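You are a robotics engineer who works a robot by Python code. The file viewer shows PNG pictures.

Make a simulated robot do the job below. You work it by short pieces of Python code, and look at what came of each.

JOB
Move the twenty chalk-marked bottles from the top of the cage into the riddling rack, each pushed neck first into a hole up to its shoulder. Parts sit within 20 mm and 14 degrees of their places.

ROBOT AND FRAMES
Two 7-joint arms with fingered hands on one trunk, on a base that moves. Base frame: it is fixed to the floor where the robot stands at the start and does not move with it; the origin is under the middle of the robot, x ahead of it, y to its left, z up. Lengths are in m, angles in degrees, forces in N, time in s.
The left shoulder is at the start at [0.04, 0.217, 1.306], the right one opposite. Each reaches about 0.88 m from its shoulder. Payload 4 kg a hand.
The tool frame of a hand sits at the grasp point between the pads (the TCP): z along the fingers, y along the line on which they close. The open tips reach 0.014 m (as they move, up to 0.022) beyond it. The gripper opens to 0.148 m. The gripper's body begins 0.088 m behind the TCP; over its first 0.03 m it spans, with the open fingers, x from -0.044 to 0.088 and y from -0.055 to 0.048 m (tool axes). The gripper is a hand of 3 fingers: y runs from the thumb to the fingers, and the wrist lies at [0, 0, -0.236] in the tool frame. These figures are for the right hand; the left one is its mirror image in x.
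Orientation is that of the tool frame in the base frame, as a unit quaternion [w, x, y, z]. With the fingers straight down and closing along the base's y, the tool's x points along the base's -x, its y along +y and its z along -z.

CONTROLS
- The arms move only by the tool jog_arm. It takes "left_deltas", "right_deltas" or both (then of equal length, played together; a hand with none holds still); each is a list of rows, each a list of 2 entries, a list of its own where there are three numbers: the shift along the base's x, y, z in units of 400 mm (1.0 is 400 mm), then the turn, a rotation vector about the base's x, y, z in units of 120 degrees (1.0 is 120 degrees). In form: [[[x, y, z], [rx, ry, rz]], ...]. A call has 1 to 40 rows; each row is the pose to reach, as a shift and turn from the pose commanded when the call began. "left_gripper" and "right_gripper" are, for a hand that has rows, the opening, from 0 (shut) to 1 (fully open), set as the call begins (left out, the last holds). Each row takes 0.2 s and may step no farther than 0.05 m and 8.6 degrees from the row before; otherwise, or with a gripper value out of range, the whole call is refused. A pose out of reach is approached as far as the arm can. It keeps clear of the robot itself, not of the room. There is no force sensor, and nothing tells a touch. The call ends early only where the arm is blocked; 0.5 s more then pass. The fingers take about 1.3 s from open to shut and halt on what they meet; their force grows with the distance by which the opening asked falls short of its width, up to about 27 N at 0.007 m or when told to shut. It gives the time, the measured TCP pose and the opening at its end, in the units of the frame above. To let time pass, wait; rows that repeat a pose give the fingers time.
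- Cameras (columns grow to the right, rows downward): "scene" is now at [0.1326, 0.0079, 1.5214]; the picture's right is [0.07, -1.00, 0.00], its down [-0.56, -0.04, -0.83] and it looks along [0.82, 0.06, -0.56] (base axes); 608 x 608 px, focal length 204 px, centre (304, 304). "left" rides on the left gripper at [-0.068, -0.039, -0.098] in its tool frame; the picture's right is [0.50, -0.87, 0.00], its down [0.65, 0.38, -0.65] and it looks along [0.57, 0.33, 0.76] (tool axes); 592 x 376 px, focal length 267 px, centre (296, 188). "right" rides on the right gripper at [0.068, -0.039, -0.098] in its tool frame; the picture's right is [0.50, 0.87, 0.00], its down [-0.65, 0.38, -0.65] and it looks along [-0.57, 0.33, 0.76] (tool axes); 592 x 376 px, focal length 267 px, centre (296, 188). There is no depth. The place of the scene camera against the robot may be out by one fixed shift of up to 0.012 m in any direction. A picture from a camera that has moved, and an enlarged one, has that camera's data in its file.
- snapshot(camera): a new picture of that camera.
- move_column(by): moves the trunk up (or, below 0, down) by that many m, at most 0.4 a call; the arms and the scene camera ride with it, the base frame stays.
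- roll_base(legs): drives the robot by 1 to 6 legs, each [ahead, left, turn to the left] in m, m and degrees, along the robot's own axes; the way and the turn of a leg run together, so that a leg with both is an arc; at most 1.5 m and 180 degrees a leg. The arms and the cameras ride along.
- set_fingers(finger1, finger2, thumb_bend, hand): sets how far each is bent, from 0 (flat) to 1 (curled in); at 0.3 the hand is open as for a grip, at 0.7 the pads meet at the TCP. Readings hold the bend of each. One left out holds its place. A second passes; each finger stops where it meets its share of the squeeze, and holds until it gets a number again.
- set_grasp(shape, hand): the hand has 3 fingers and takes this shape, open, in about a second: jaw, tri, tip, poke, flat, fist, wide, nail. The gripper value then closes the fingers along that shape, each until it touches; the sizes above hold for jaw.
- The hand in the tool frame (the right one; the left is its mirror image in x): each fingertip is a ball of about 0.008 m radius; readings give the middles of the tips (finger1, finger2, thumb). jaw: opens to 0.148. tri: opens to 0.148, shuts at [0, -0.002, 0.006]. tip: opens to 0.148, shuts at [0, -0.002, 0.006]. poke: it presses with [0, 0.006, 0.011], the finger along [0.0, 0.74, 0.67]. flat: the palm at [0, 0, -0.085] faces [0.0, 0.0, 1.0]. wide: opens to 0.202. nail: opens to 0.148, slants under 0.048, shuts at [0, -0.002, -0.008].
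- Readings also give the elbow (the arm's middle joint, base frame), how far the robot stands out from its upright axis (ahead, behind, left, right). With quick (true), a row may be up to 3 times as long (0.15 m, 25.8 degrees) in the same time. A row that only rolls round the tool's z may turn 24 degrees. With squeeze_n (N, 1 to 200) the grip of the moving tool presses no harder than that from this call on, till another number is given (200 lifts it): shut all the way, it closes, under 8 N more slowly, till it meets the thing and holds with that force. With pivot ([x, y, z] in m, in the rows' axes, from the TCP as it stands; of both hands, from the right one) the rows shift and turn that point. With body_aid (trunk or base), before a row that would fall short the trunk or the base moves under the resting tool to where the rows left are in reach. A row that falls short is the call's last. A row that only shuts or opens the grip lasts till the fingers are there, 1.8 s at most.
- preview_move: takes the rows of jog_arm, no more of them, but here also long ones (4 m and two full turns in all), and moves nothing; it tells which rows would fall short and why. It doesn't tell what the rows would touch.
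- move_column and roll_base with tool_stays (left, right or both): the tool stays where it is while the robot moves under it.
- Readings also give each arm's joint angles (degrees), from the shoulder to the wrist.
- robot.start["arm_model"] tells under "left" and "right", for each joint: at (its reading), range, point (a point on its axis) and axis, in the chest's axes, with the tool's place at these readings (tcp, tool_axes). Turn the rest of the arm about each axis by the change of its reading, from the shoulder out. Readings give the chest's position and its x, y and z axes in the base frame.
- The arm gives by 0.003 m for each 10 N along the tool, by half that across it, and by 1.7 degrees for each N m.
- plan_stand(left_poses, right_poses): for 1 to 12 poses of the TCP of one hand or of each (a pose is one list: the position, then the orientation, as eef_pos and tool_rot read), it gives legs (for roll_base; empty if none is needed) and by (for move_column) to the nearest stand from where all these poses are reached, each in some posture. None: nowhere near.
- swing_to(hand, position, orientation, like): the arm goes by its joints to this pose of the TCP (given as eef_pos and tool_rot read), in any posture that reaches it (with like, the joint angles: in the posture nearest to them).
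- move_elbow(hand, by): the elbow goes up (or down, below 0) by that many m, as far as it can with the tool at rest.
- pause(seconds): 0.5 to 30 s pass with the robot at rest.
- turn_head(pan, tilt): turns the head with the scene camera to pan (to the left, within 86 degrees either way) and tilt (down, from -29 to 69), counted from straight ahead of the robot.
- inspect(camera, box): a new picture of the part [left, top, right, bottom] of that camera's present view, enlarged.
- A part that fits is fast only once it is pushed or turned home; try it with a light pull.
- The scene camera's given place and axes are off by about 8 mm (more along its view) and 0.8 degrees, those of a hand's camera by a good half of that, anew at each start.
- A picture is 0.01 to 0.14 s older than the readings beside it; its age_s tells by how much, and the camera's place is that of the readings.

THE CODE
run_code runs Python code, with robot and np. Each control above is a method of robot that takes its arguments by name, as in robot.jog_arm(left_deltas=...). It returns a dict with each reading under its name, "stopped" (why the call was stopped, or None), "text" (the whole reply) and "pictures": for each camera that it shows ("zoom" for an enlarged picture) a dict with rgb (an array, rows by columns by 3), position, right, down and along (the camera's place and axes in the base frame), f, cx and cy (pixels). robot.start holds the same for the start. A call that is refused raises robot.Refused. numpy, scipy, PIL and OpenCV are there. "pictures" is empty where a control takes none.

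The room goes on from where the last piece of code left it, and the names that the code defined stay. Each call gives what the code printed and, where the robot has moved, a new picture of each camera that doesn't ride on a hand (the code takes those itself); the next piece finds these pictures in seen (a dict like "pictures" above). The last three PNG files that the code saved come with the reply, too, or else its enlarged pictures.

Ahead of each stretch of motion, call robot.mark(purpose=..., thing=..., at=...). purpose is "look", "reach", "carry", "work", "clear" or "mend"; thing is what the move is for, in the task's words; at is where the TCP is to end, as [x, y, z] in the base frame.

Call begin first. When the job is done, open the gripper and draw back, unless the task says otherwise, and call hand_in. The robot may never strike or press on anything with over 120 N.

Request:
begin()

```text
The code runs in /workdir/runs/start0.
clock: 0.0
left_eef_pos: [0.4014, 0.2122, 1.4343]
left_tool_rot: [0.0, 0.0, 1.0, -0.001]
left_gripper_width: 0.1478
left_shape: jaw
left_bend: [0.3, 0.3, 0.3]
left_fingertips: [[-0.0712, 0.0406, 0.006], [0.071, 0.04, 0.0064], [-0.0005, -0.082, 0.0051]]
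left_joint angles: [144.3, 35.4, -104.0, 87.4, -102.3, 142.3, -91.3]
left_elbow: [0.2291, 0.4046, 1.5586]
right_eef_pos: [0.3668, -0.1129, 1.4514]
right_tool_rot: [-0.002, 0.0, 1.0, 0.0]
right_gripper_width: 0.1478
right_shape: jaw
right_bend: [0.3, 0.3, 0.3]
right_fingertips: [[0.0708, 0.0418, 0.0061], [-0.0707, 0.0413, 0.0055], [-0.0005, -0.0813, 0.0065]]
right_joint angles: [140.7, 24.9, -90.8, 87.0, -99.9, 143.6, 104.0]
right_elbow: [0.2574, -0.3418, 1.573]
trunk travel left (down, up): [-0.475, 0.031]
robot x, y, heading: [0.0011, -0.0013, -0.1]
stands out: [0.495, 0.276, 0.48, 0.408]
chest position: [0.0053, -0.0008, 1.3051]
chest axes: [[1.0, 0.0, -0.0038], [0.0, 1.0, -0.0004], [0.0038, 0.0004, 1.0]]
head pan, tilt: [3.9, 34.2]
at 0 s; pictures: scene
```

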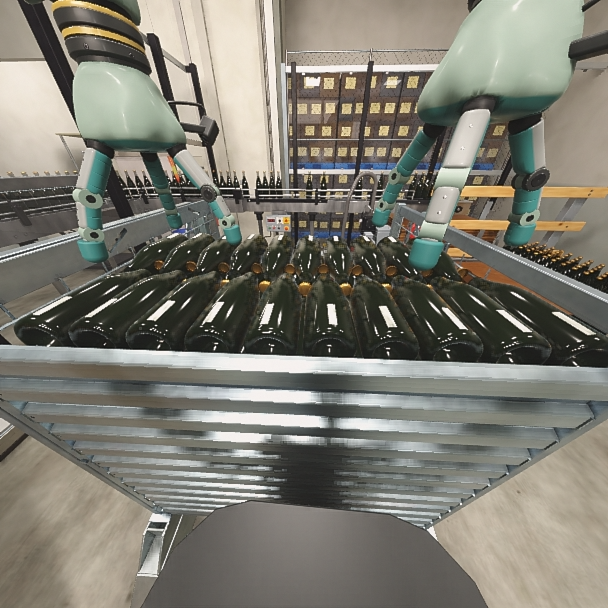

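```python
import json
print(robot.start.keys())
for k,v in robot.start.items():
    if k not in ('pictures','text'): print(k, v)
print([m for m in dir(robot) if not m.startswith('_')])
p=robot.start['pictures']['scene']
print({k:v for k,v in p.items() if k!='rgb'})
r=robot.inspect(camera='scene',box=[0,200,304,400])
r=robot.inspect(camera='scene',box=[304,200,608,400])
```

```text
dict_keys(['stopped', 'text', 'clock', 'left_eef_pos', 'left_tool_rot', 'left_gripper_width', 'left_shape', 'left_bend', 'left_fingertips', 'left_joint angles', 'left_elbow', 'right_eef_pos', 'right_tool_rot', 'right_gripper_width', 'right_shape', 'right_bend', 'right_fingertips', 'right_joint angles', 'right_elbow', 'trunk travel left (down, up)', 'robot x, y, heading', 'stands out', 'chest position', 'chest axes', 'head pan, tilt', 'pictures', 'arm_model'])
stopped None
clock 0.0
left_eef_pos [0.4014, 0.2122, 1.4343]
left_tool_rot [0.0, 0.0, 1.0, -0.001]
left_gripper_width 0.1478
left_shape jaw
left_bend [0.3, 0.3, 0.3]
left_fingertips [[-0.0712, 0.0406, 0.006], [0.071, 0.04, 0.0064], [-0.0005, -0.082, 0.0051]]
left_joint angles [144.3, 35.4, -104.0, 87.4, -102.3, 142.3, -91.3]
left_elbow [0.2291, 0.4046, 1.5586]
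right_eef_pos [0.3668, -0.1129, 1.4514]
right_tool_rot [-0.002, 0.0, 1.0, 0.0]
right_gripper_width 0.1478
right_shape jaw
right_bend [0.3, 0.3, 0.3]
right_fingertips [[0.0708, 0.0418, 0.0061], [-0.0707, 0.0413, 0.0055], [-0.0005, -0.0813, 0.0065]]
right_joint angles [140.7, 24.9, -90.8, 87.0, -99.9, 143.6, 104.0]
right_elbow [0.2574, -0.3418, 1.573]
trunk travel left (down, up) [-0.475, 0.031]
robot x, y, heading [0.0011, -0.0013, -0.1]
stands out [0.495, 0.276, 0.48, 0.408]
chest position [0.0053, -0.0008, 1.3051]
chest axes [[1.0, 0.0, -0.0038], [0.0, 1.0, -0.0004], [0.0038, 0.0004, 1.0]]
head pan, tilt [3.9, 34.2]
arm_model {'left': {'at': [144.31, 35.39, -104.03, 87.38, -102.28, 142.32, -91.31], 'range': [[-66.0, 170.0], [-23.0, 147.0], [-147.0, 147.0], [2.0, 144.0], [-164.0, 164.0], [-164.0, 164.0], [-172.0, 172.0]], 'point': [[0.0351, 0.1459, 0.001], [0.0351, 0.216, 0.001], [0.0869, 0.2795, 0.0738], [0.2236, 0.4037, 0.2531], [0.2855, 0.3542, 0.3034], [0.3884, 0.21, 0.3689], [0.3888, 0.21, 0.3139]], 'axis': [[0.0, -1.0, -0.0004], [-0.8143, -0.0002, 0.5804], [-0.4732, -0.5788, -0.6641], [0.7086, 0.1979, -0.6773], [-0.5446, 0.7637, -0.3466], [-0.0233, 0.8654, 0.5005], [-0.0068, -0.0005, 1.0]], 'slides': [False, False, False, False, False, False, False], 'tcp': [0.39, 0.2101, 0.1332], 'tool_axes': [[-1.0, -0.0002, -0.0068], [-0.0002, 1.0, 0.0005], [0.0068, 0.0005, -1.0]]}, 'right': {'at': [140.66, 24.94, -90.77, 86.96, -99.89, 143.6, 104.04], 'range': [[-66.0, 170.0], [-23.0, 147.0], [-147.0, 147.0], [2.0, 144.0], [-164.0, 164.0], [-164.0, 164.0], [-172.0, 172.0]], 'point': [[0.0351, -0.1469, 0.0009], [0.0351, -0.2171, 0.0009], [0.0978, -0.2633, 0.0779], [0.2524, -0.344, 0.2673], [0.2964, -0.2796, 0.3195], [0.3542, -0.1128, 0.3867], [0.3546, -0.1128, 0.3317]], 'axis':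 [[0.0, -1.0, -0.0004], [0.7758, 0.0003, -0.631], [0.5722, -0.422, 0.7032], [-0.7721, 0.012, 0.6354], [0.3065, 0.8829, 0.3558], [-0.2068, 0.8403, -0.5011], [0.0066, 0.0005, -1.0]], 'slides': [False, False, False, False, False, False, False], 'tcp': [0.3558, -0.1127, 0.1511], 'tool_axes': [[-1.0, 0.0, -0.0066], [0.0, 1.0, 0.0005], [0.0066, 0.0005, -1.0]]}}
['Refused', 'start']
{'position': array([0.1326, 0.0079, 1.5214]), 'right': array([ 6.790e-02, -9.977e-01,  1.000e-04]), 'down': array([-0.5637, -0.0385, -0.8251]), 'along': array([ 0.8232,  0.056 , -0.565 ]), 'f': 203.8, 'cx': 304.0, 'cy': 304.0, 'age_s': 0.096}
at 0 s; pictures: 002_zoom.png, 003_zoom.png
```

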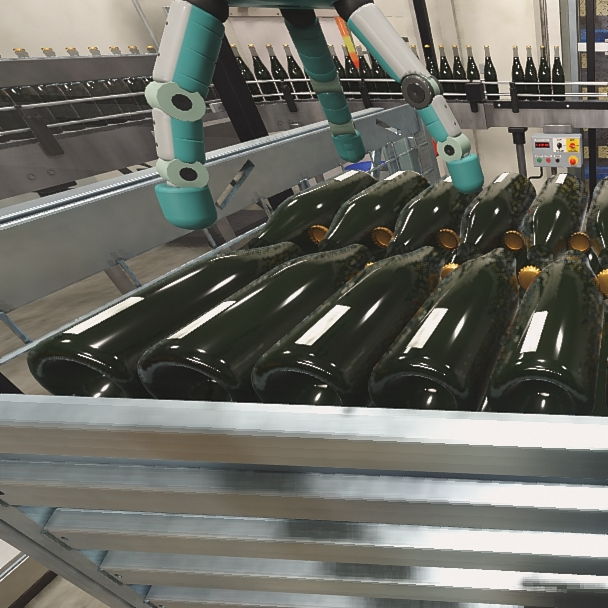

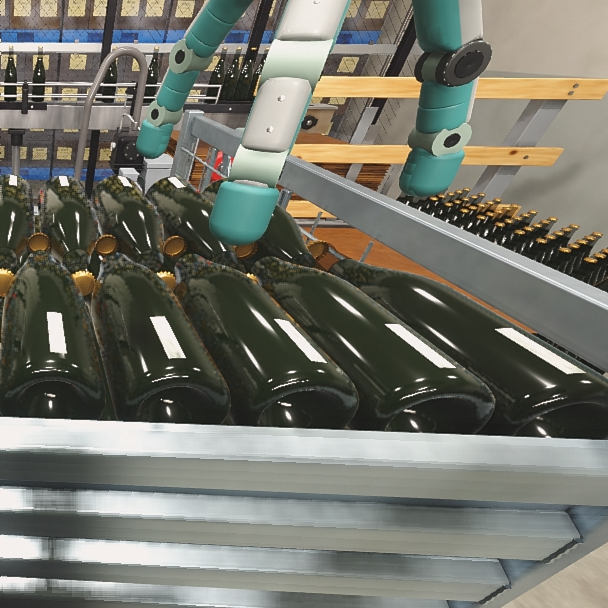

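```python
from PIL import Image
import numpy as np
def save(p,name,scale=1):
    im=Image.fromarray(np.asarray(p['rgb']).astype(np.uint8))
    if scale!=1: im=im.resize((int(im.width*scale),int(im.height*scale)),Image.LANCZOS)
    im.save(name)
def meta(p): return {k:(np.round(v,4).tolist() if isinstance(v,np.ndarray) else v) for k,v in p.items() if k!='rgb'}
S0=robot.start['pictures']['scene']
L0=robot.snapshot(camera='left')['pictures']['left']
R0=robot.snapshot(camera='right')['pictures']['right']
print(meta(L0));print(meta(R0))
save(L0,'L0.png',2);save(R0,'R0.png',2);save(S0,'S0.png',2)
```

```text
{'position': [0.4691, 0.1733, 1.5322], 'right': [-0.5, -0.866, 0.0018], 'down': [-0.6552, 0.3797, 0.653], 'along': [-0.5663, 0.3253, -0.7573], 'f': 267.3, 'cx': 296.0, 'cy': 188.0, 'age_s': 0.109}
{'position': [0.2984, -0.1533, 1.5494], 'right': [-0.5005, 0.8657, 0.0003], 'down': [0.6552, 0.3785, 0.6538], 'along': [0.5659, 0.3274, -0.7567], 'f': 267.3, 'cx': 296.0, 'cy': 188.0, 'age_s': 0.115}
at 0 s; pictures: L0.png, R0.png, S0.png
```

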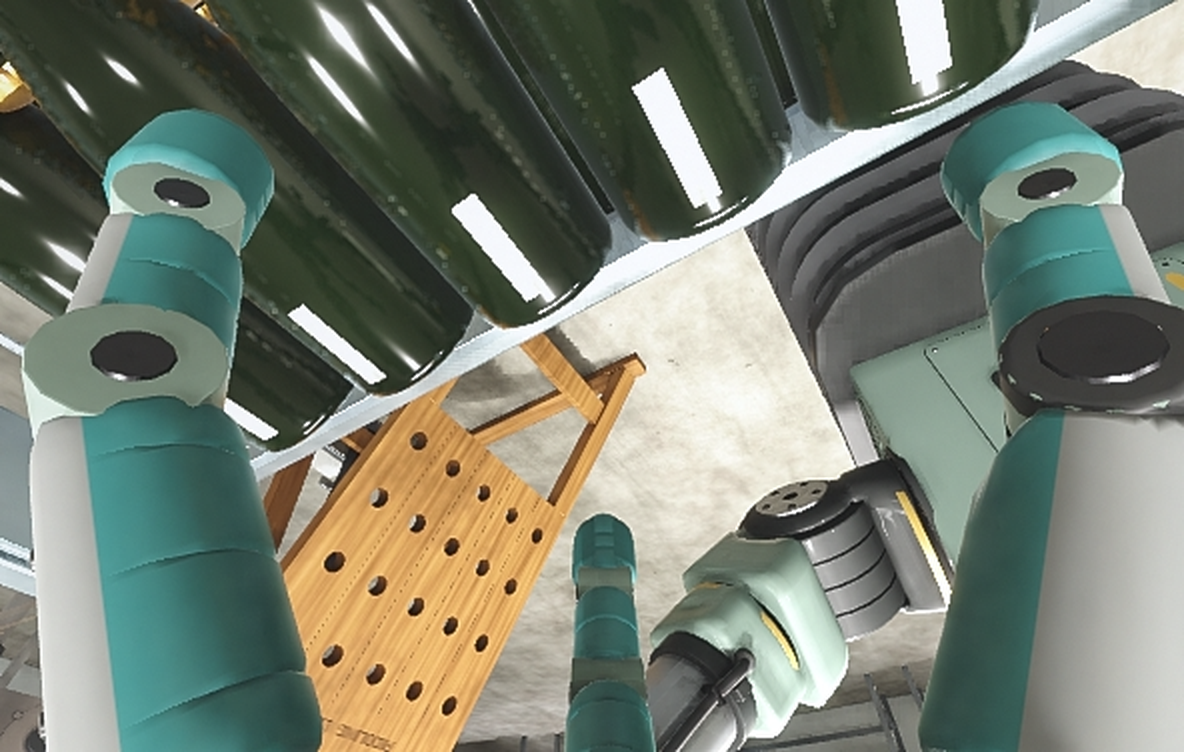

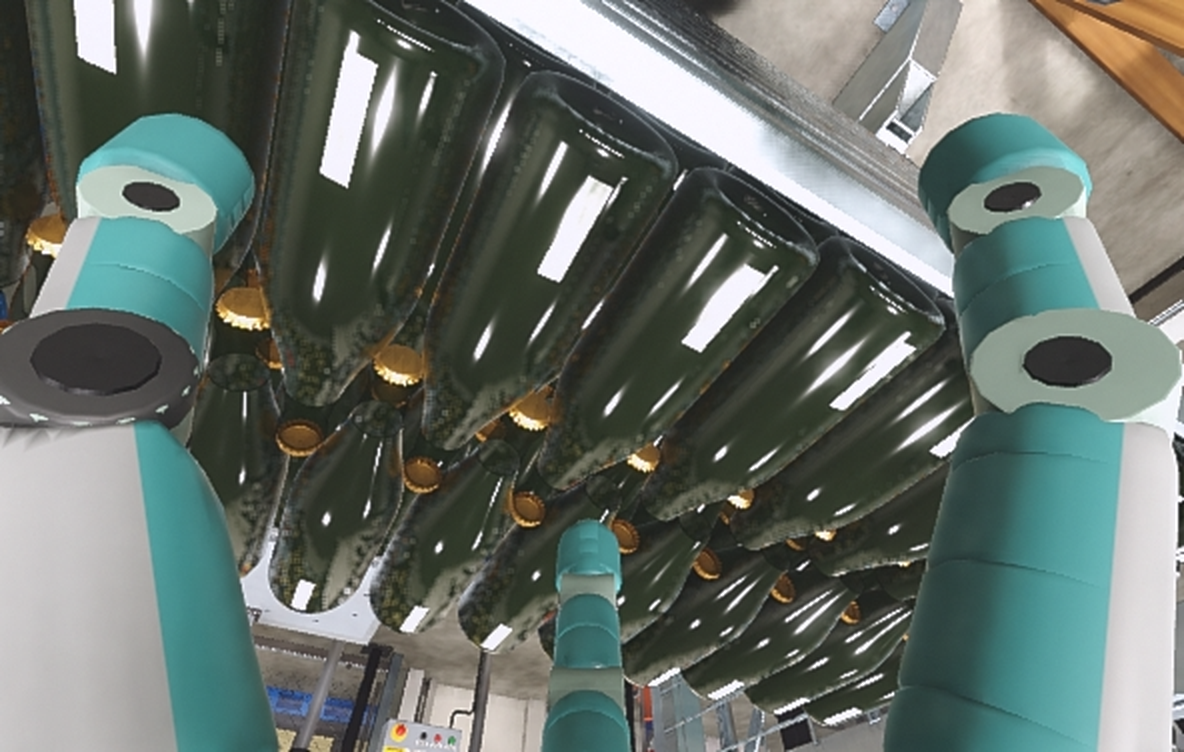

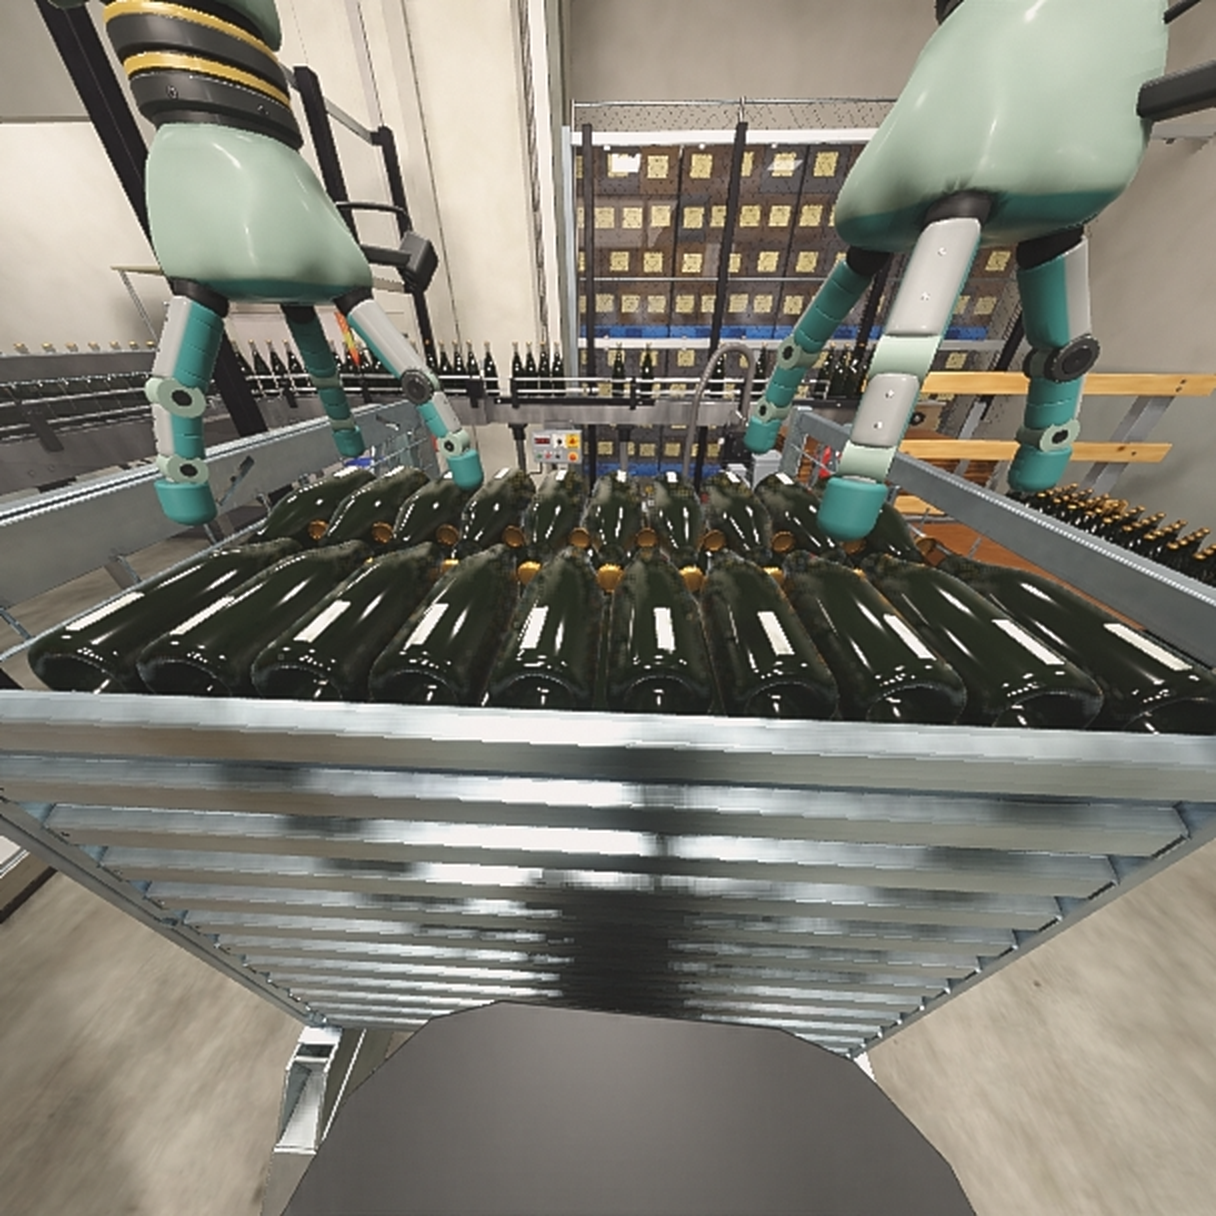

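```python
robot.mark(purpose='look',thing='riddling rack',at=robot.start['left_eef_pos'])
r=robot.turn_head(pan=84,tilt=28)
print(r['text'])
S1=robot.snapshot(camera='scene')['pictures']['scene']
print(meta(S1)); save(S1,'S1.png',2)
```

```text
clock: 1.9
left_eef_pos: [0.4013, 0.2122, 1.4339]
left_tool_rot: [-0.001, 0.0, 1.0, -0.001]
left_gripper_width: 0.1478
left_shape: jaw
left_bend: [0.3, 0.3, 0.3]
left_fingertips: [[-0.0712, 0.0406, 0.006], [0.071, 0.04, 0.0064], [-0.0005, -0.082, 0.0051]]
left_joint angles: [144.2, 35.4, -104.0, 87.4, -102.2, 142.3, -91.2]
left_elbow: [0.2291, 0.4046, 1.5586]
right_eef_pos: [0.3667, -0.113, 1.4516]
right_tool_rot: [-0.002, 0.0, 1.0, 0.0]
right_gripper_width: 0.1478
right_shape: jaw
right_bend: [0.3, 0.3, 0.3]
right_fingertips: [[0.0708, 0.0418, 0.0061], [-0.0707, 0.0413, 0.0055], [-0.0005, -0.0813, 0.0065]]
right_joint angles: [140.7, 25.0, -90.9, 86.9, -99.9, 143.7, 103.9]
right_elbow: [0.2574, -0.3418, 1.573]
trunk travel left (down, up): [-0.475, 0.031]
robot x, y, heading: [0.0011, -0.0013, -0.1]
stands out: [0.495, 0.276, 0.48, 0.408]
chest position: [0.0053, -0.0007, 1.3051]
chest axes: [[1.0, 0.0, -0.0037], [0.0, 1.0, -0.0005], [0.0037, 0.0005, 1.0]]
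head pan, tilt: [84.0, 28.1]
{'position': [0.0373, 0.1112, 1.5334], 'right': [0.9946, -0.1042, -0.0037], 'down': [-0.0523, -0.4682, -0.8821], 'along': [0.0902, 0.8775, -0.4711], 'f': 203.8, 'cx': 304.0, 'cy': 304.0, 'age_s': 0.092}
at 2 s; pictures: scene, S1.png
```

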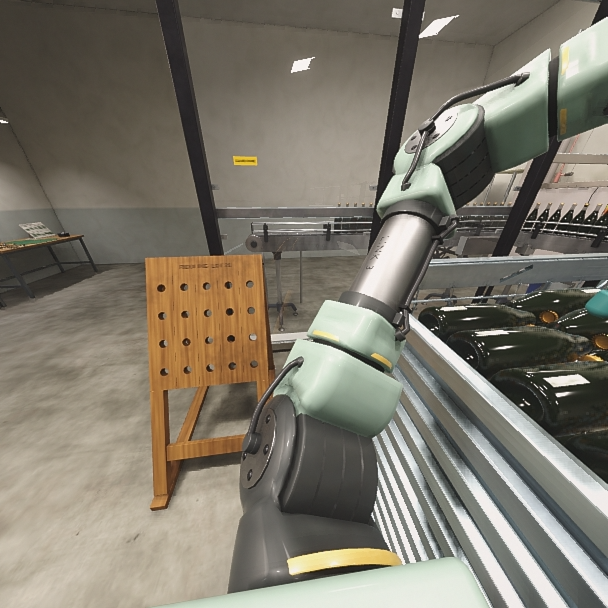

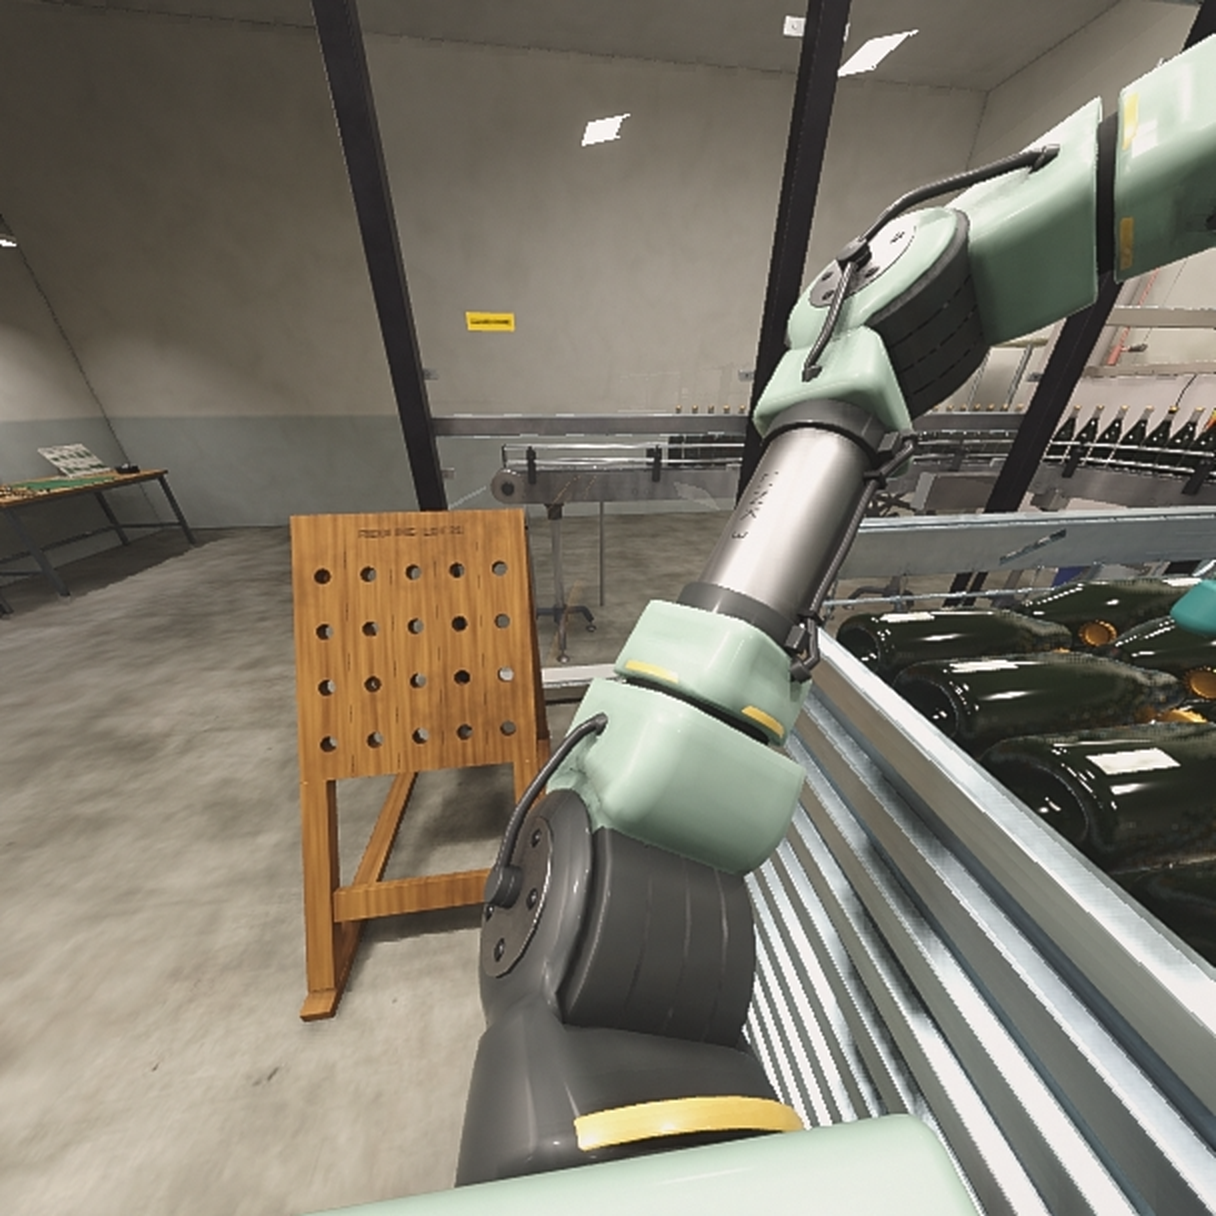

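```python
Z1=robot.inspect(camera='scene',box=[135,245,285,395])['pictures']['zoom']
Z1b=robot.inspect(camera='scene',box=[120,370,280,530])['pictures']['zoom']
ZL1=robot.inspect(camera='left',box=[130,190,300,376])['pictures']['zoom']
for z in (Z1,Z1b,ZL1): print(meta(z), z['rgb'].shape)
```

```text
{'position': [0.0373, 0.1112, 1.5334], 'right': [0.9946, -0.1042, -0.0037], 'down': [-0.0523, -0.4682, -0.8821], 'along': [0.0902, 0.8775, -0.4711], 'f': 825.9, 'cx': 685.0, 'cy': 239.1, 'age_s': 0.092} (608, 608, 3)
{'position': [0.0373, 0.1112, 1.5334], 'right': [0.9946, -0.1042, -0.0037], 'down': [-0.0523, -0.4682, -0.8821], 'along': [0.0902, 0.8775, -0.4711], 'f': 774.3, 'cx': 699.2, 'cy': -250.8, 'age_s': 0.092} (608, 608, 3)
{'position': [0.4691, 0.1733, 1.5317], 'right': [-0.4999, -0.866, 0.0027], 'down': [-0.6545, 0.3799, 0.6536], 'along': [-0.5671, 0.325, -0.7568], 'f': 540.4, 'cx': 459.7, 'cy': -4.0, 'age_s': 0.105} (376, 592, 3)
at 2 s; pictures: 009_zoom.png, 010_zoom.png, 011_zoom.png
```

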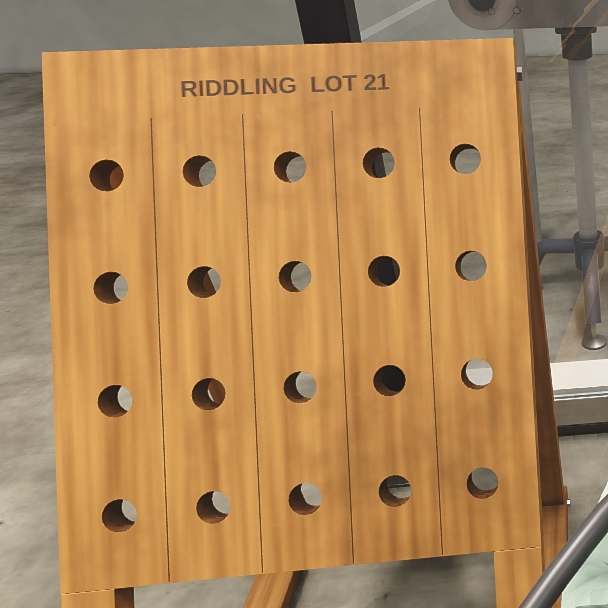

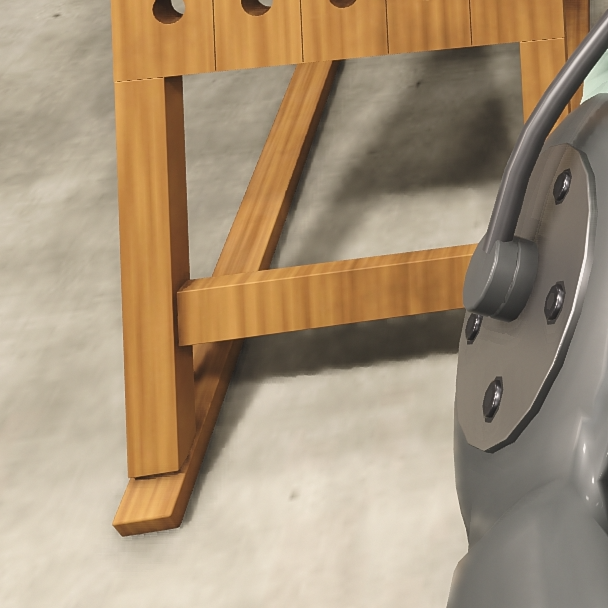

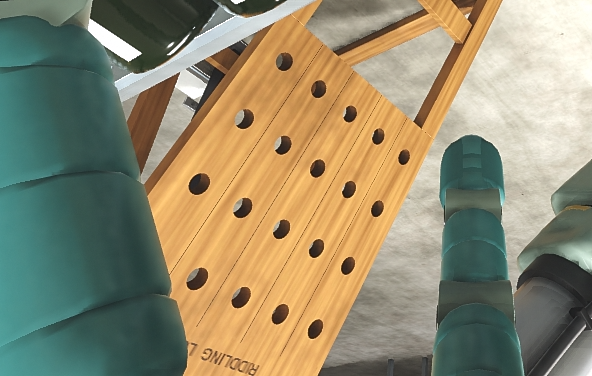

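```python
from scipy.spatial.transform import Rotation as Rot
from scipy.optimize import least_squares
np.set_printoptions(precision=4,suppress=True,linewidth=160)
def ray(p,u,v):
    d=np.array(p['along'])+np.array(p['right'])*(u-p['cx'])/p['f']+np.array(p['down'])*(v-p['cy'])/p['f']
    return np.array(p['position'],float), d/np.linalg.norm(d)
def proj(p,X):
    X=np.atleast_2d(np.array(X,float))-np.array(p['position'])
    z=X@np.array(p['along'])
    return np.stack([p['cx']+p['f']*(X@np.array(p['right']))/z,p['cy']+p['f']*(X@np.array(p['down']))/z],-1)
def tri(rays):
    A=np.zeros((3,3));b=np.zeros(3)
    for o,d in rays:
        M=np.eye(3)-np.outer(d,d);A+=M;b+=M@o
    X=np.linalg.solve(A,b)
    return X,[np.linalg.norm(np.cross(X-o,d)) for o,d in rays]
def onplane(p,u,v,P0,n):
    o,d=ray(p,u,v);t=((np.array(P0)-o)@n)/(d@n);return o+t*d
def onz(p,u,v,z): return onplane(p,u,v,[0,0,z],np.array([0,0,1.]))
hs=[[(106.5,175.5),(199,171),(290,167),(378.5,163),(465,159)],[(110.5,287.5),(204,282),(295,276.5),(384,271),(471,266)],[(115,401),(208.5,394),(300,387),(389,380),(477,374)],[(119.5,515.5),(213,507),(305,499),(395,491),(482.5,483)]]
hl=[[(315,329),(280,314),(241,297),(197,279),None],[(348,265),(316,248),(281,229),(242,207),(199,184)],[(377,208),(348,189),(317,168),(282,145),(244,119)],[(403,157),(377,136),(349,114),(318,89),(284,62)]]
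pts=[];idx=[]
for i in range(4):
    for j in range(5):
        if hl[i][j] is None: continue
        X,e=tri([ray(Z1,*hs[i][j]),ray(ZL1,*hl[i][j])]);print(i,j,X,np.round(e,4));pts.append(X);idx.append((1,i,j))
c=np.linalg.lstsq(np.array(idx,float),np.array(pts),rcond=None)[0]
print(c,np.linalg.norm(c[1]),np.linalg.norm(c[2]))
n=np.cross(c[1],c[2]);n/=np.linalg.norm(n);print(n)
print('foot',onz(Z1b,120,536,0),onz(Z1b,180,528,0))
```

```text
0 0 [-0.6485  1.2324  1.0675] [0.0099 0.0099]
0 1 [-0.5292  1.238   1.0668] [0.0092 0.0092]
0 2 [-0.4081  1.2422  1.0662] [0.0083 0.0083]
0 3 [-0.2873  1.2467  1.0665] [0.0066 0.0066]
1 0 [-0.654   1.1629  0.9278] [0.0111 0.0111]
1 1 [-0.5336  1.1698  0.9266] [0.0093 0.0093]
1 2 [-0.4117  1.1743  0.9264] [0.0079 0.0079]
1 3 [-0.2897  1.1801  0.9248] [0.0074 0.0074]
1 4 [-0.1658  1.1785  0.9284] [0.0055 0.0055]
2 0 [-0.6616  1.0957  0.7838] [0.0107 0.0107]
2 1 [-0.5405  1.1032  0.7816] [0.0091 0.0091]
2 2 [-0.415   1.1037  0.7841] [0.0081 0.0081]
2 3 [-0.2919  1.1086  0.7842] [0.0066 0.0066]
2 4 [-0.1658  1.1063  0.7879] [0.0053 0.0053]
3 0 [-0.6692  1.0269  0.6377] [0.0093 0.0093]
3 1 [-0.5466  1.0333  0.6347] [0.0087 0.0087]
3 2 [-0.4183  1.0319  0.64  ] [0.0069 0.0069]
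3 3 [-0.2921  1.0331  0.6421] [0.006 0.006]
3 4 [-0.1666  1.0324  0.6466] [0.0048 0.0048]
[[-0.6537  1.2364  1.0663]
 [-0.004  -0.07   -0.1424]
 [ 0.1235  0.003   0.001 ]] 0.15872107995539997 0.123526724088907
[ 0.0181 -0.8976  0.4404]
foot [-0.757   0.6502  0.    ] [-0.6744  0.65    0.    ]
at 2 s; pictures: none, as the robot has not moved
```

```python
Z2=robot.inspect(camera='scene',box=[398,240,608,450])['pictures']['zoom']
ZL2=robot.inspect(camera='left',box=[100,0,550,240])['pictures']['zoom']
ZR2=robot.inspect(camera='right',box=[100,100,400,340])['pictures']['zoom']
for z in (Z2,ZL2,ZR2): print(meta(z), z['rgb'].shape)
```

```text
{'position': [0.0373, 0.1112, 1.5334], 'right': [0.9946, -0.1042, -0.0037], 'down': [-0.0523, -0.4682, -0.8821], 'along': [0.0902, 0.8775, -0.4711], 'f': 589.9, 'cx': -272.2, 'cy': 185.3, 'age_s': 0.092} (608, 608, 3)
{'position': [0.4691, 0.1733, 1.5317], 'right': [-0.4999, -0.866, 0.0027], 'down': [-0.6545, 0.3799, 0.6536], 'along': [-0.5671, 0.325, -0.7568], 'f': 351.7, 'cx': 257.8, 'cy': 247.3, 'age_s': 0.105} (376, 592, 3)
{'position': [0.2984, -0.1534, 1.5496], 'right': [-0.5004, 0.8658, 0.0004], 'down': [0.6559, 0.3787, 0.653], 'along': [0.5652, 0.327, -0.7574], 'f': 418.8, 'cx': 368.1, 'cy': 137.9, 'age_s': 0.111} (376, 592, 3)
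at 2 s; pictures: 012_zoom.png, 013_zoom.png, 014_zoom.png
```

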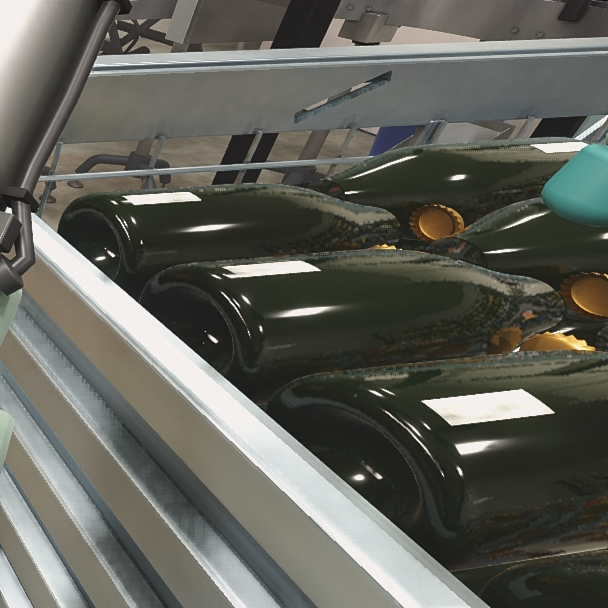

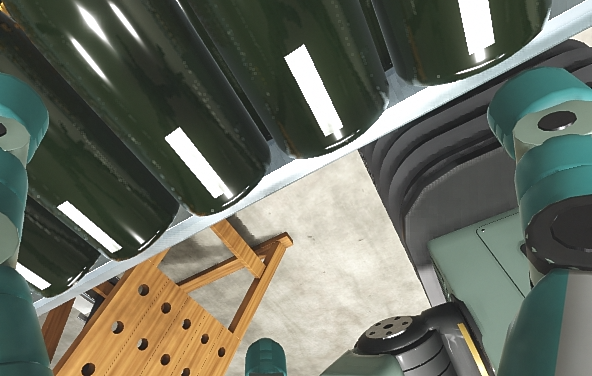

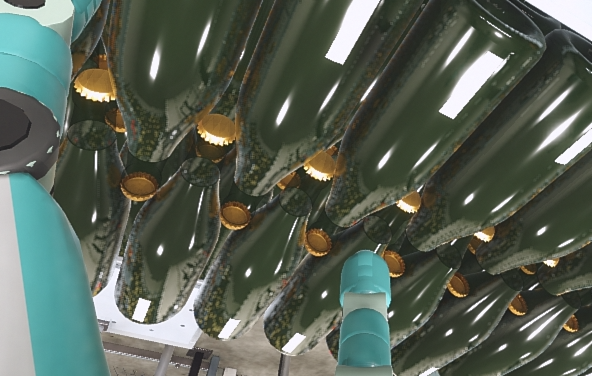

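```python
import cv2,os
from scipy import ndimage as ndi
print(os.listdir('.'))
def loadzoom(fn,base,box):
    im=np.array(Image.open(fn).convert('RGB'))
    H,W=im.shape[:2]
    s=min(W/(box[2]-box[0]),H/(box[3]-box[1]))
    cx=(box[0]+box[2])/2;cy=(box[1]+box[3])/2
    p=dict(base);p['rgb']=im;p['f']=base['f']*s;p['cx']=(base['cx']-cx)*s+W/2;p['cy']=(base['cy']-cy)*s+H/2
    return p
Z0a=loadzoom('002_zoom.png',S0,[0,200,304,400]);Z0b=loadzoom('003_zoom.png',S0,[304,200,608,400])
print(Image.open('002_zoom.png').info)
print(meta(Z0a))
def grid(p,name,scale=2,step=50):
    im=cv2.resize(np.asarray(p['rgb']).astype(np.uint8),None,fx=scale,fy=scale,interpolation=cv2.INTER_CUBIC)
    Image.fromarray(im).save(name)
grid(Z0a,'a.png');grid(Z0b,'b.png')
```

```text
['now.json', '.link', '.new', 'R0.png', '.mark', '.shown', 'printed.txt', 'pics', 'S0.png', 'S1.png', 'L0.png']
Traceback (most recent call last):
  File "code7", line 12, in <module>
    Z0a=loadzoom('002_zoom.png',S0,[0,200,304,400]);Z0b=loadzoom('003_zoom.png',S0,[304,200,608,400])
  File "code7", line 6, in loadzoom
    im=np.array(Image.open(fn).convert('RGB'))
                ~~~~~~~~~~^^^^
FileNotFoundError: [Errno 2] No such file or directory: '002_zoom.png'
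at 2 s; pictures: none, as the robot has not moved
```

```python
print(os.listdir('pics'))
Z0a=loadzoom('pics/002_zoom.png',S0,[0,200,304,400]);Z0b=loadzoom('pics/003_zoom.png',S0,[304,200,608,400])
print(Image.open('pics/002_zoom.png').info)
print(meta(Z0a))
def grid(p,name,scale=2,box=None):
    a=np.asarray(p['rgb']).astype(np.uint8)
    if box is not None: a=a[box[1]:box[3],box[0]:box[2]]
    im=cv2.resize(a,None,fx=scale,fy=scale,interpolation=cv2.INTER_CUBIC)
    Image.fromarray(im).save(name)
grid(Z0a,'a.png',2,[0,100,608,460]);grid(Z0b,'b.png',2,[0,100,608,460])
```

```text
['011_zoom.png', '001_scene.png', '012_zoom.json', '005_right.png', '013_zoom.json', '000_scene.png', '003_zoom.json', '000_left.json', '000_left.png', '007_scene.png', '002_zoom.json', '005_right.json', '000_scene.json', '012_zoom.png', '004_left.json', '004_left.png', '011_zoom.json', '010_zoom.json', '014_zoom.json', '009_zoom.png', '000_right.png', '014_zoom.png', '007_scene.json', '008_scene.png', '010_zoom.png', '013_zoom.png', '008_scene.json', '003_zoom.png', '009_zoom.json', '002_zoom.png', '001_scene.json', '000_right.json']
{}
{'position': [0.1326, 0.0079, 1.5214], 'right': [0.0679, -0.9977, 0.0001], 'down': [-0.5637, -0.0385, -0.8251], 'along': [0.8232, 0.056, -0.565], 'f': 407.6, 'cx': 608.0, 'cy': 312.0, 'age_s': 0.096}
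at 2 s; pictures: a.png, b.png
```

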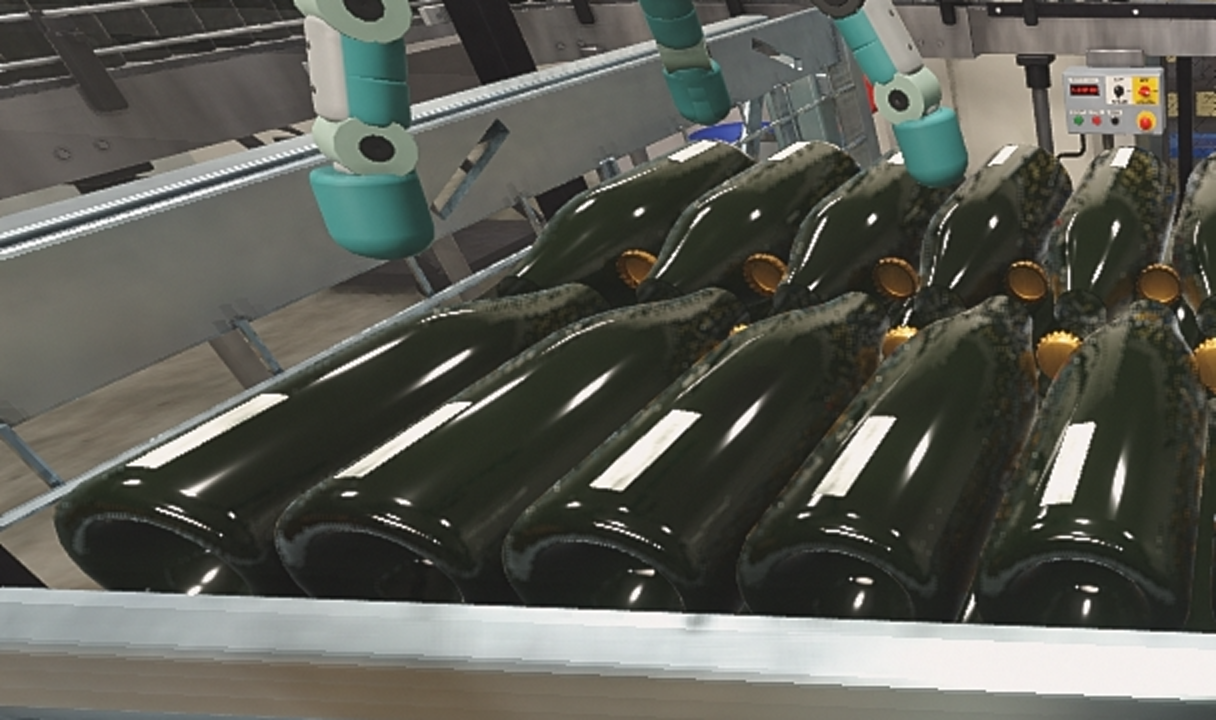

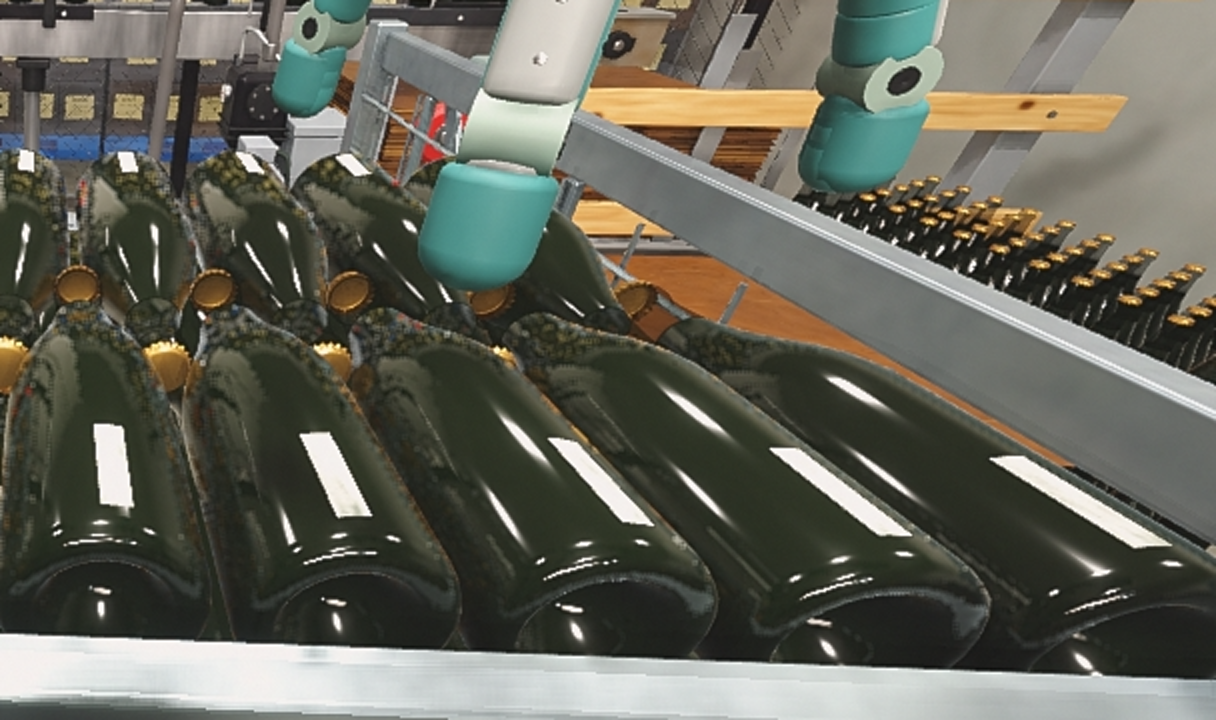

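```python
ma={1:((141,467),(274,394)),2:((348,476),(462,402)),3:((607,489),(686,411)),4:((828,494),(883,417)),5:((1057,504),(1083,423))}
mb={6:((116,506),(108,424)),7:((354,517),(315,433)),8:((638,524),(561,438)),9:((894,535),(783,448)),10:((1152,546),(1004,457))}
RS={}
for k,v in ma.items(): RS[k]=[ray(Z0a,x/2,y/2+100) for x,y in v]
for k,v in mb.items(): RS[k]=[ray(Z0b,x/2,y/2+100) for x,y in v]
def atz(r,z): o,d=r; return o+d*(z-o[2])/d[2]
z=1.375
for k in RS: print(k,atz(RS[k][0],z),atz(RS[k][1],z))
print('R')
Rf=[(95,70),(334,182),(548,277),(692,347),(840,405),(937,453)]
for x,y in Rf: print(onz(R0,x/2,y/2,z))
print('L')
Lf=[(650,76),(465,202),(298,312)]
for x,y in Lf: print(onz(L0,x/2,y/2,z))
```

```text
1 [0.3019 0.3373 1.375 ] [0.3422 0.3392 1.375 ]
2 [0.302  0.2724 1.375 ] [0.3418 0.2722 1.375 ]
3 [0.3014 0.1931 1.375 ] [0.3416 0.195  1.375 ]
4 [0.3035 0.1294 1.375 ] [0.3426 0.1296 1.375 ]
5 [0.3036 0.0638 1.375 ] [0.3436 0.0647 1.375 ]
6 [ 0.308  -0.0124  1.375 ] [ 0.3482 -0.0118  1.375 ]
7 [ 0.3077 -0.0769  1.375 ] [ 0.3476 -0.0762  1.375 ]
8 [ 0.31   -0.1524  1.375 ] [ 0.3501 -0.1517  1.375 ]
9 [ 0.3101 -0.2177  1.375 ] [ 0.3492 -0.2166  1.375 ]
10 [ 0.3101 -0.2813  1.375 ] [ 0.3489 -0.2795  1.375 ]
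R
[ 0.3996 -0.2603  1.375 ]
[ 0.3983 -0.1933  1.375 ]
[ 0.3949 -0.1163  1.375 ]
[ 0.3946 -0.0501  1.375 ]
[0.3877 0.028  1.375 ]
[0.3872 0.0944 1.375 ]
L
[0.4337 0.1759 1.375 ]
[0.4311 0.2393 1.375 ]
[0.4291 0.3154 1.375 ]
at 2 s; pictures: none, as the robot has not moved
```

```python
for (x,y),k in zip(Rf,[9,8,7,6,5,4]):
    print('R',k,*tri([ray(R0,x/2,y/2),RS[k][1]]))
for (x,y),k in zip(Lf,[4,3,2]):
    print('L',k,*tri([ray(L0,x/2,y/2),RS[k][1]]))
print(tri([ray(L0,325,38),ray(R0,937/2,453/2)]))
def ortho(p,z,x0=0.2,x1=1.05,y0=-0.6,y1=0.6,res=0.001):
    xs=np.arange(x1,x0,-res);ys=np.arange(y1,y0,-res)
    X,Y=np.meshgrid(xs,ys,indexing='ij')
    P=np.stack([X,Y,np.full_like(X,z)],-1).reshape(-1,3)
    uv=proj(p,P).reshape(X.shape+(2,)).astype(np.float32)-0.5
    zz=((P-p['position'])@np.array(p['along'])).reshape(X.shape)
    im=cv2.remap(np.asarray(p['rgb']).astype(np.uint8),uv[...,0],uv[...,1],cv2.INTER_CUBIC)
    im[zz<0.01]=0
    return im
def ticks(im,x1=1.05,y1=0.6,res=0.001,step=0.1):
    im=im.copy()
    for x in np.arange(-2,2,step):
        r=int(round((x1-x)/res))
        if 0<=r<im.shape[0]: cv2.line(im,(0,r),(20,r),(255,0,0),1);cv2.putText(im,'%.2f'%x,(22,r+4),0,0.45,(255,60,60),1)
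    for y in np.arange(-2,2,step):
        c=int(round((y1-y)/res))
        if 0<=c<im.shape[1]: cv2.line(im,(c,0),(c,20),(255,0,0),1);cv2.putText(im,'%.2f'%y,(c-15,34),0,0.45,(255,60,60),1)
    return im
Image.fromarray(ticks(ortho(S0,1.32))).save('oS.png')
Image.fromarray(ticks(ortho(R0,1.32))).save('oR.png')
Image.fromarray(ticks(ortho(L0,1.32))).save('oL.png')
```

```text
R 9 [ 0.4277 -0.294   1.3233] [np.float64(0.002704692863224739), np.float64(0.0027046928632246344)]
R 8 [ 0.4259 -0.2057  1.3249] [np.float64(0.0014095366652808758), np.float64(0.0014095366652809018)]
R 7 [ 0.4231 -0.1056  1.3238] [np.float64(0.0001792294139852789), np.float64(0.00017922941398552226)]
R 6 [ 0.4234 -0.0191  1.3235] [np.float64(0.0005265550666372751), np.float64(0.0005265550666371186)]
R 5 [0.4151 0.0833 1.3238] [np.float64(0.0015576635284731285), np.float64(0.0015576635284730485)]
R 4 [0.4149 0.1711 1.3229] [np.float64(0.001625434549328158), np.float64(0.001625434549328232)]
L 4 [0.4216 0.1762 1.3198] [np.float64(0.0006579254584163941), np.float64(0.0006579254584164228)]
L 3 [0.4179 0.2624 1.3215] [np.float64(0.0006680737152357428), np.float64(0.0006680737152356915)]
L 2 [0.4153 0.3638 1.3231] [np.float64(0.0011388843990463538), np.float64(0.0011388843990466399)]
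(array([0.4188, 0.1776, 1.3155]), [np.float64(0.0016869504141124915), np.float64(0.0016869504141126608)])
at 2 s; pictures: oS.png, oR.png, oL.png
```

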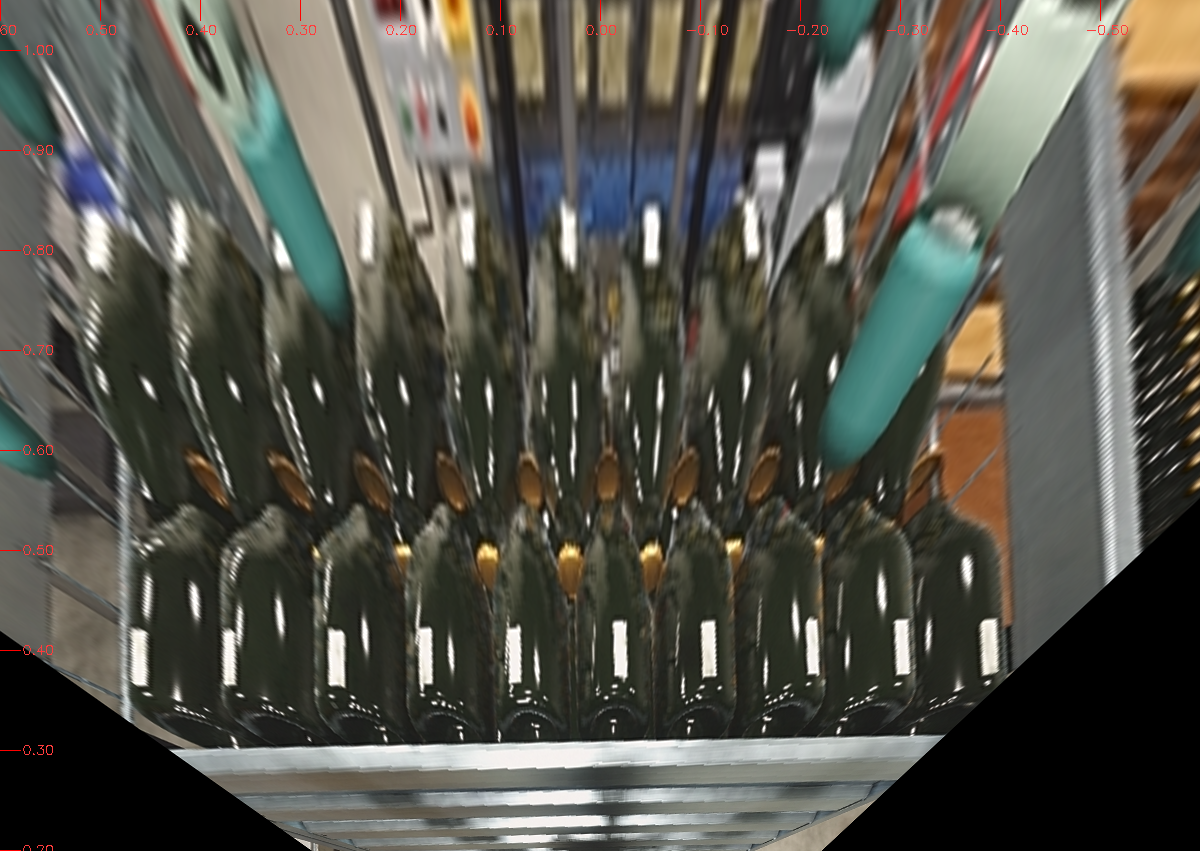

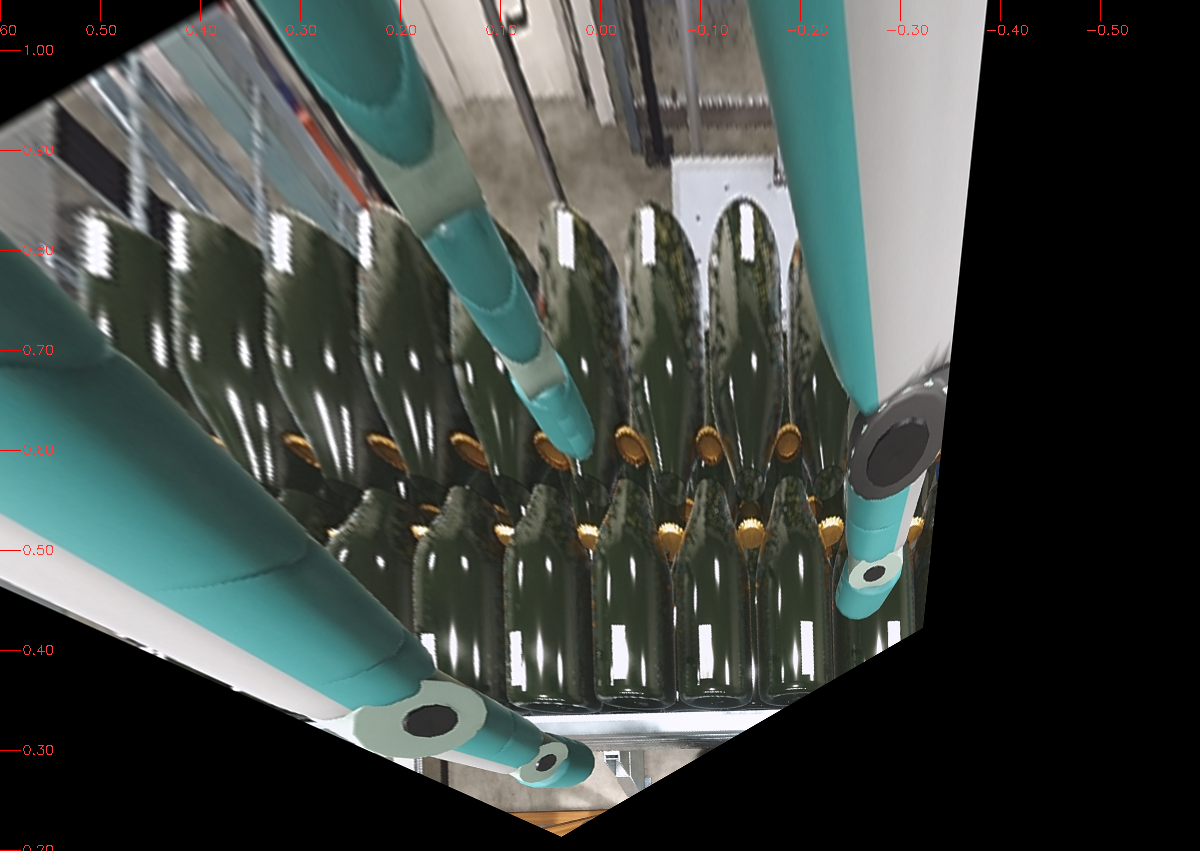

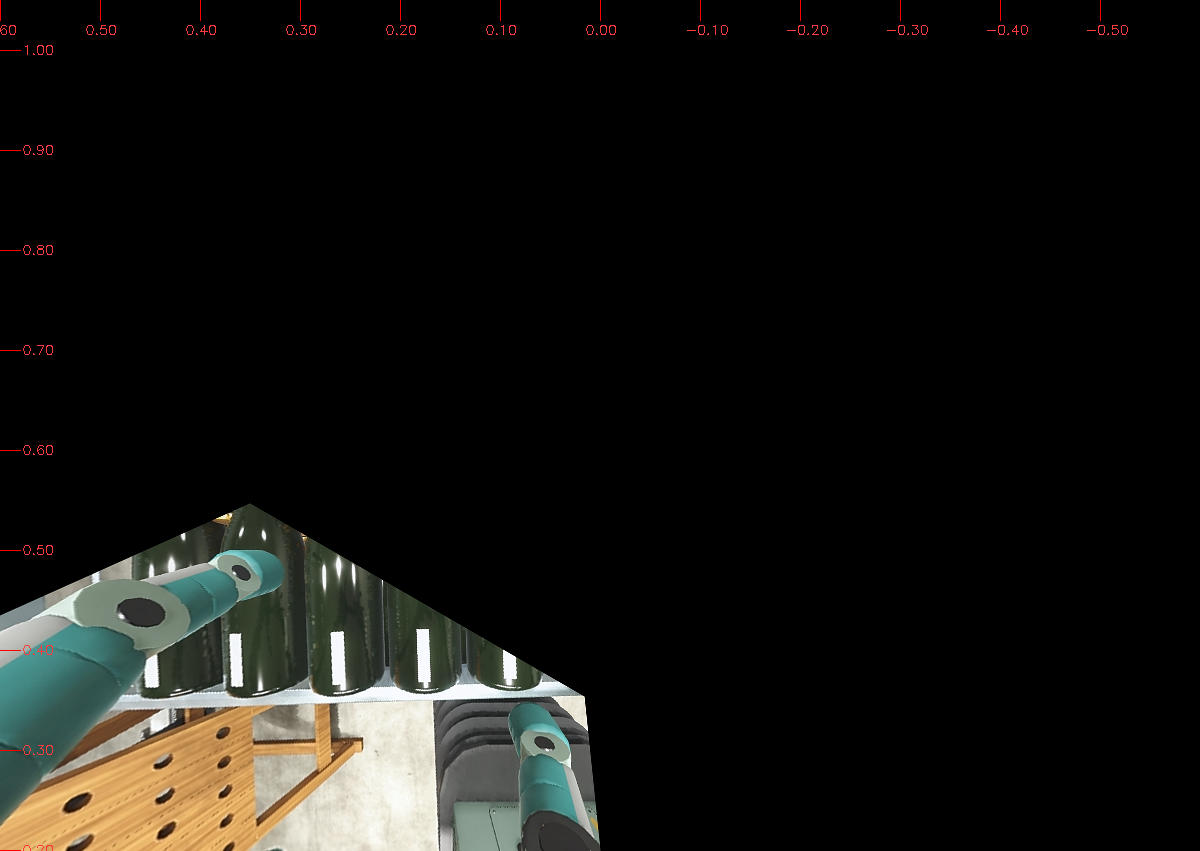

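```python
def gam(a,g=0.55): return (255*(np.asarray(a)/255.)**g).astype(np.uint8)
ZL3=robot.inspect(camera='left',box=[220,0,420,127])['pictures']['zoom']
ZR3=robot.inspect(camera='right',box=[100,0,340,152])['pictures']['zoom']
ZR4=robot.inspect(camera='right',box=[90,120,290,247])['pictures']['zoom']
for z,nm in ((ZL3,'a'),(ZR3,'b'),(ZR4,'c')):
    Image.fromarray(cv2.resize(gam(z['rgb']),None,fx=2,fy=2,interpolation=cv2.INTER_CUBIC)).save(nm+'.png')
```

```text
at 2 s; pictures: a.png, b.png, c.png
```

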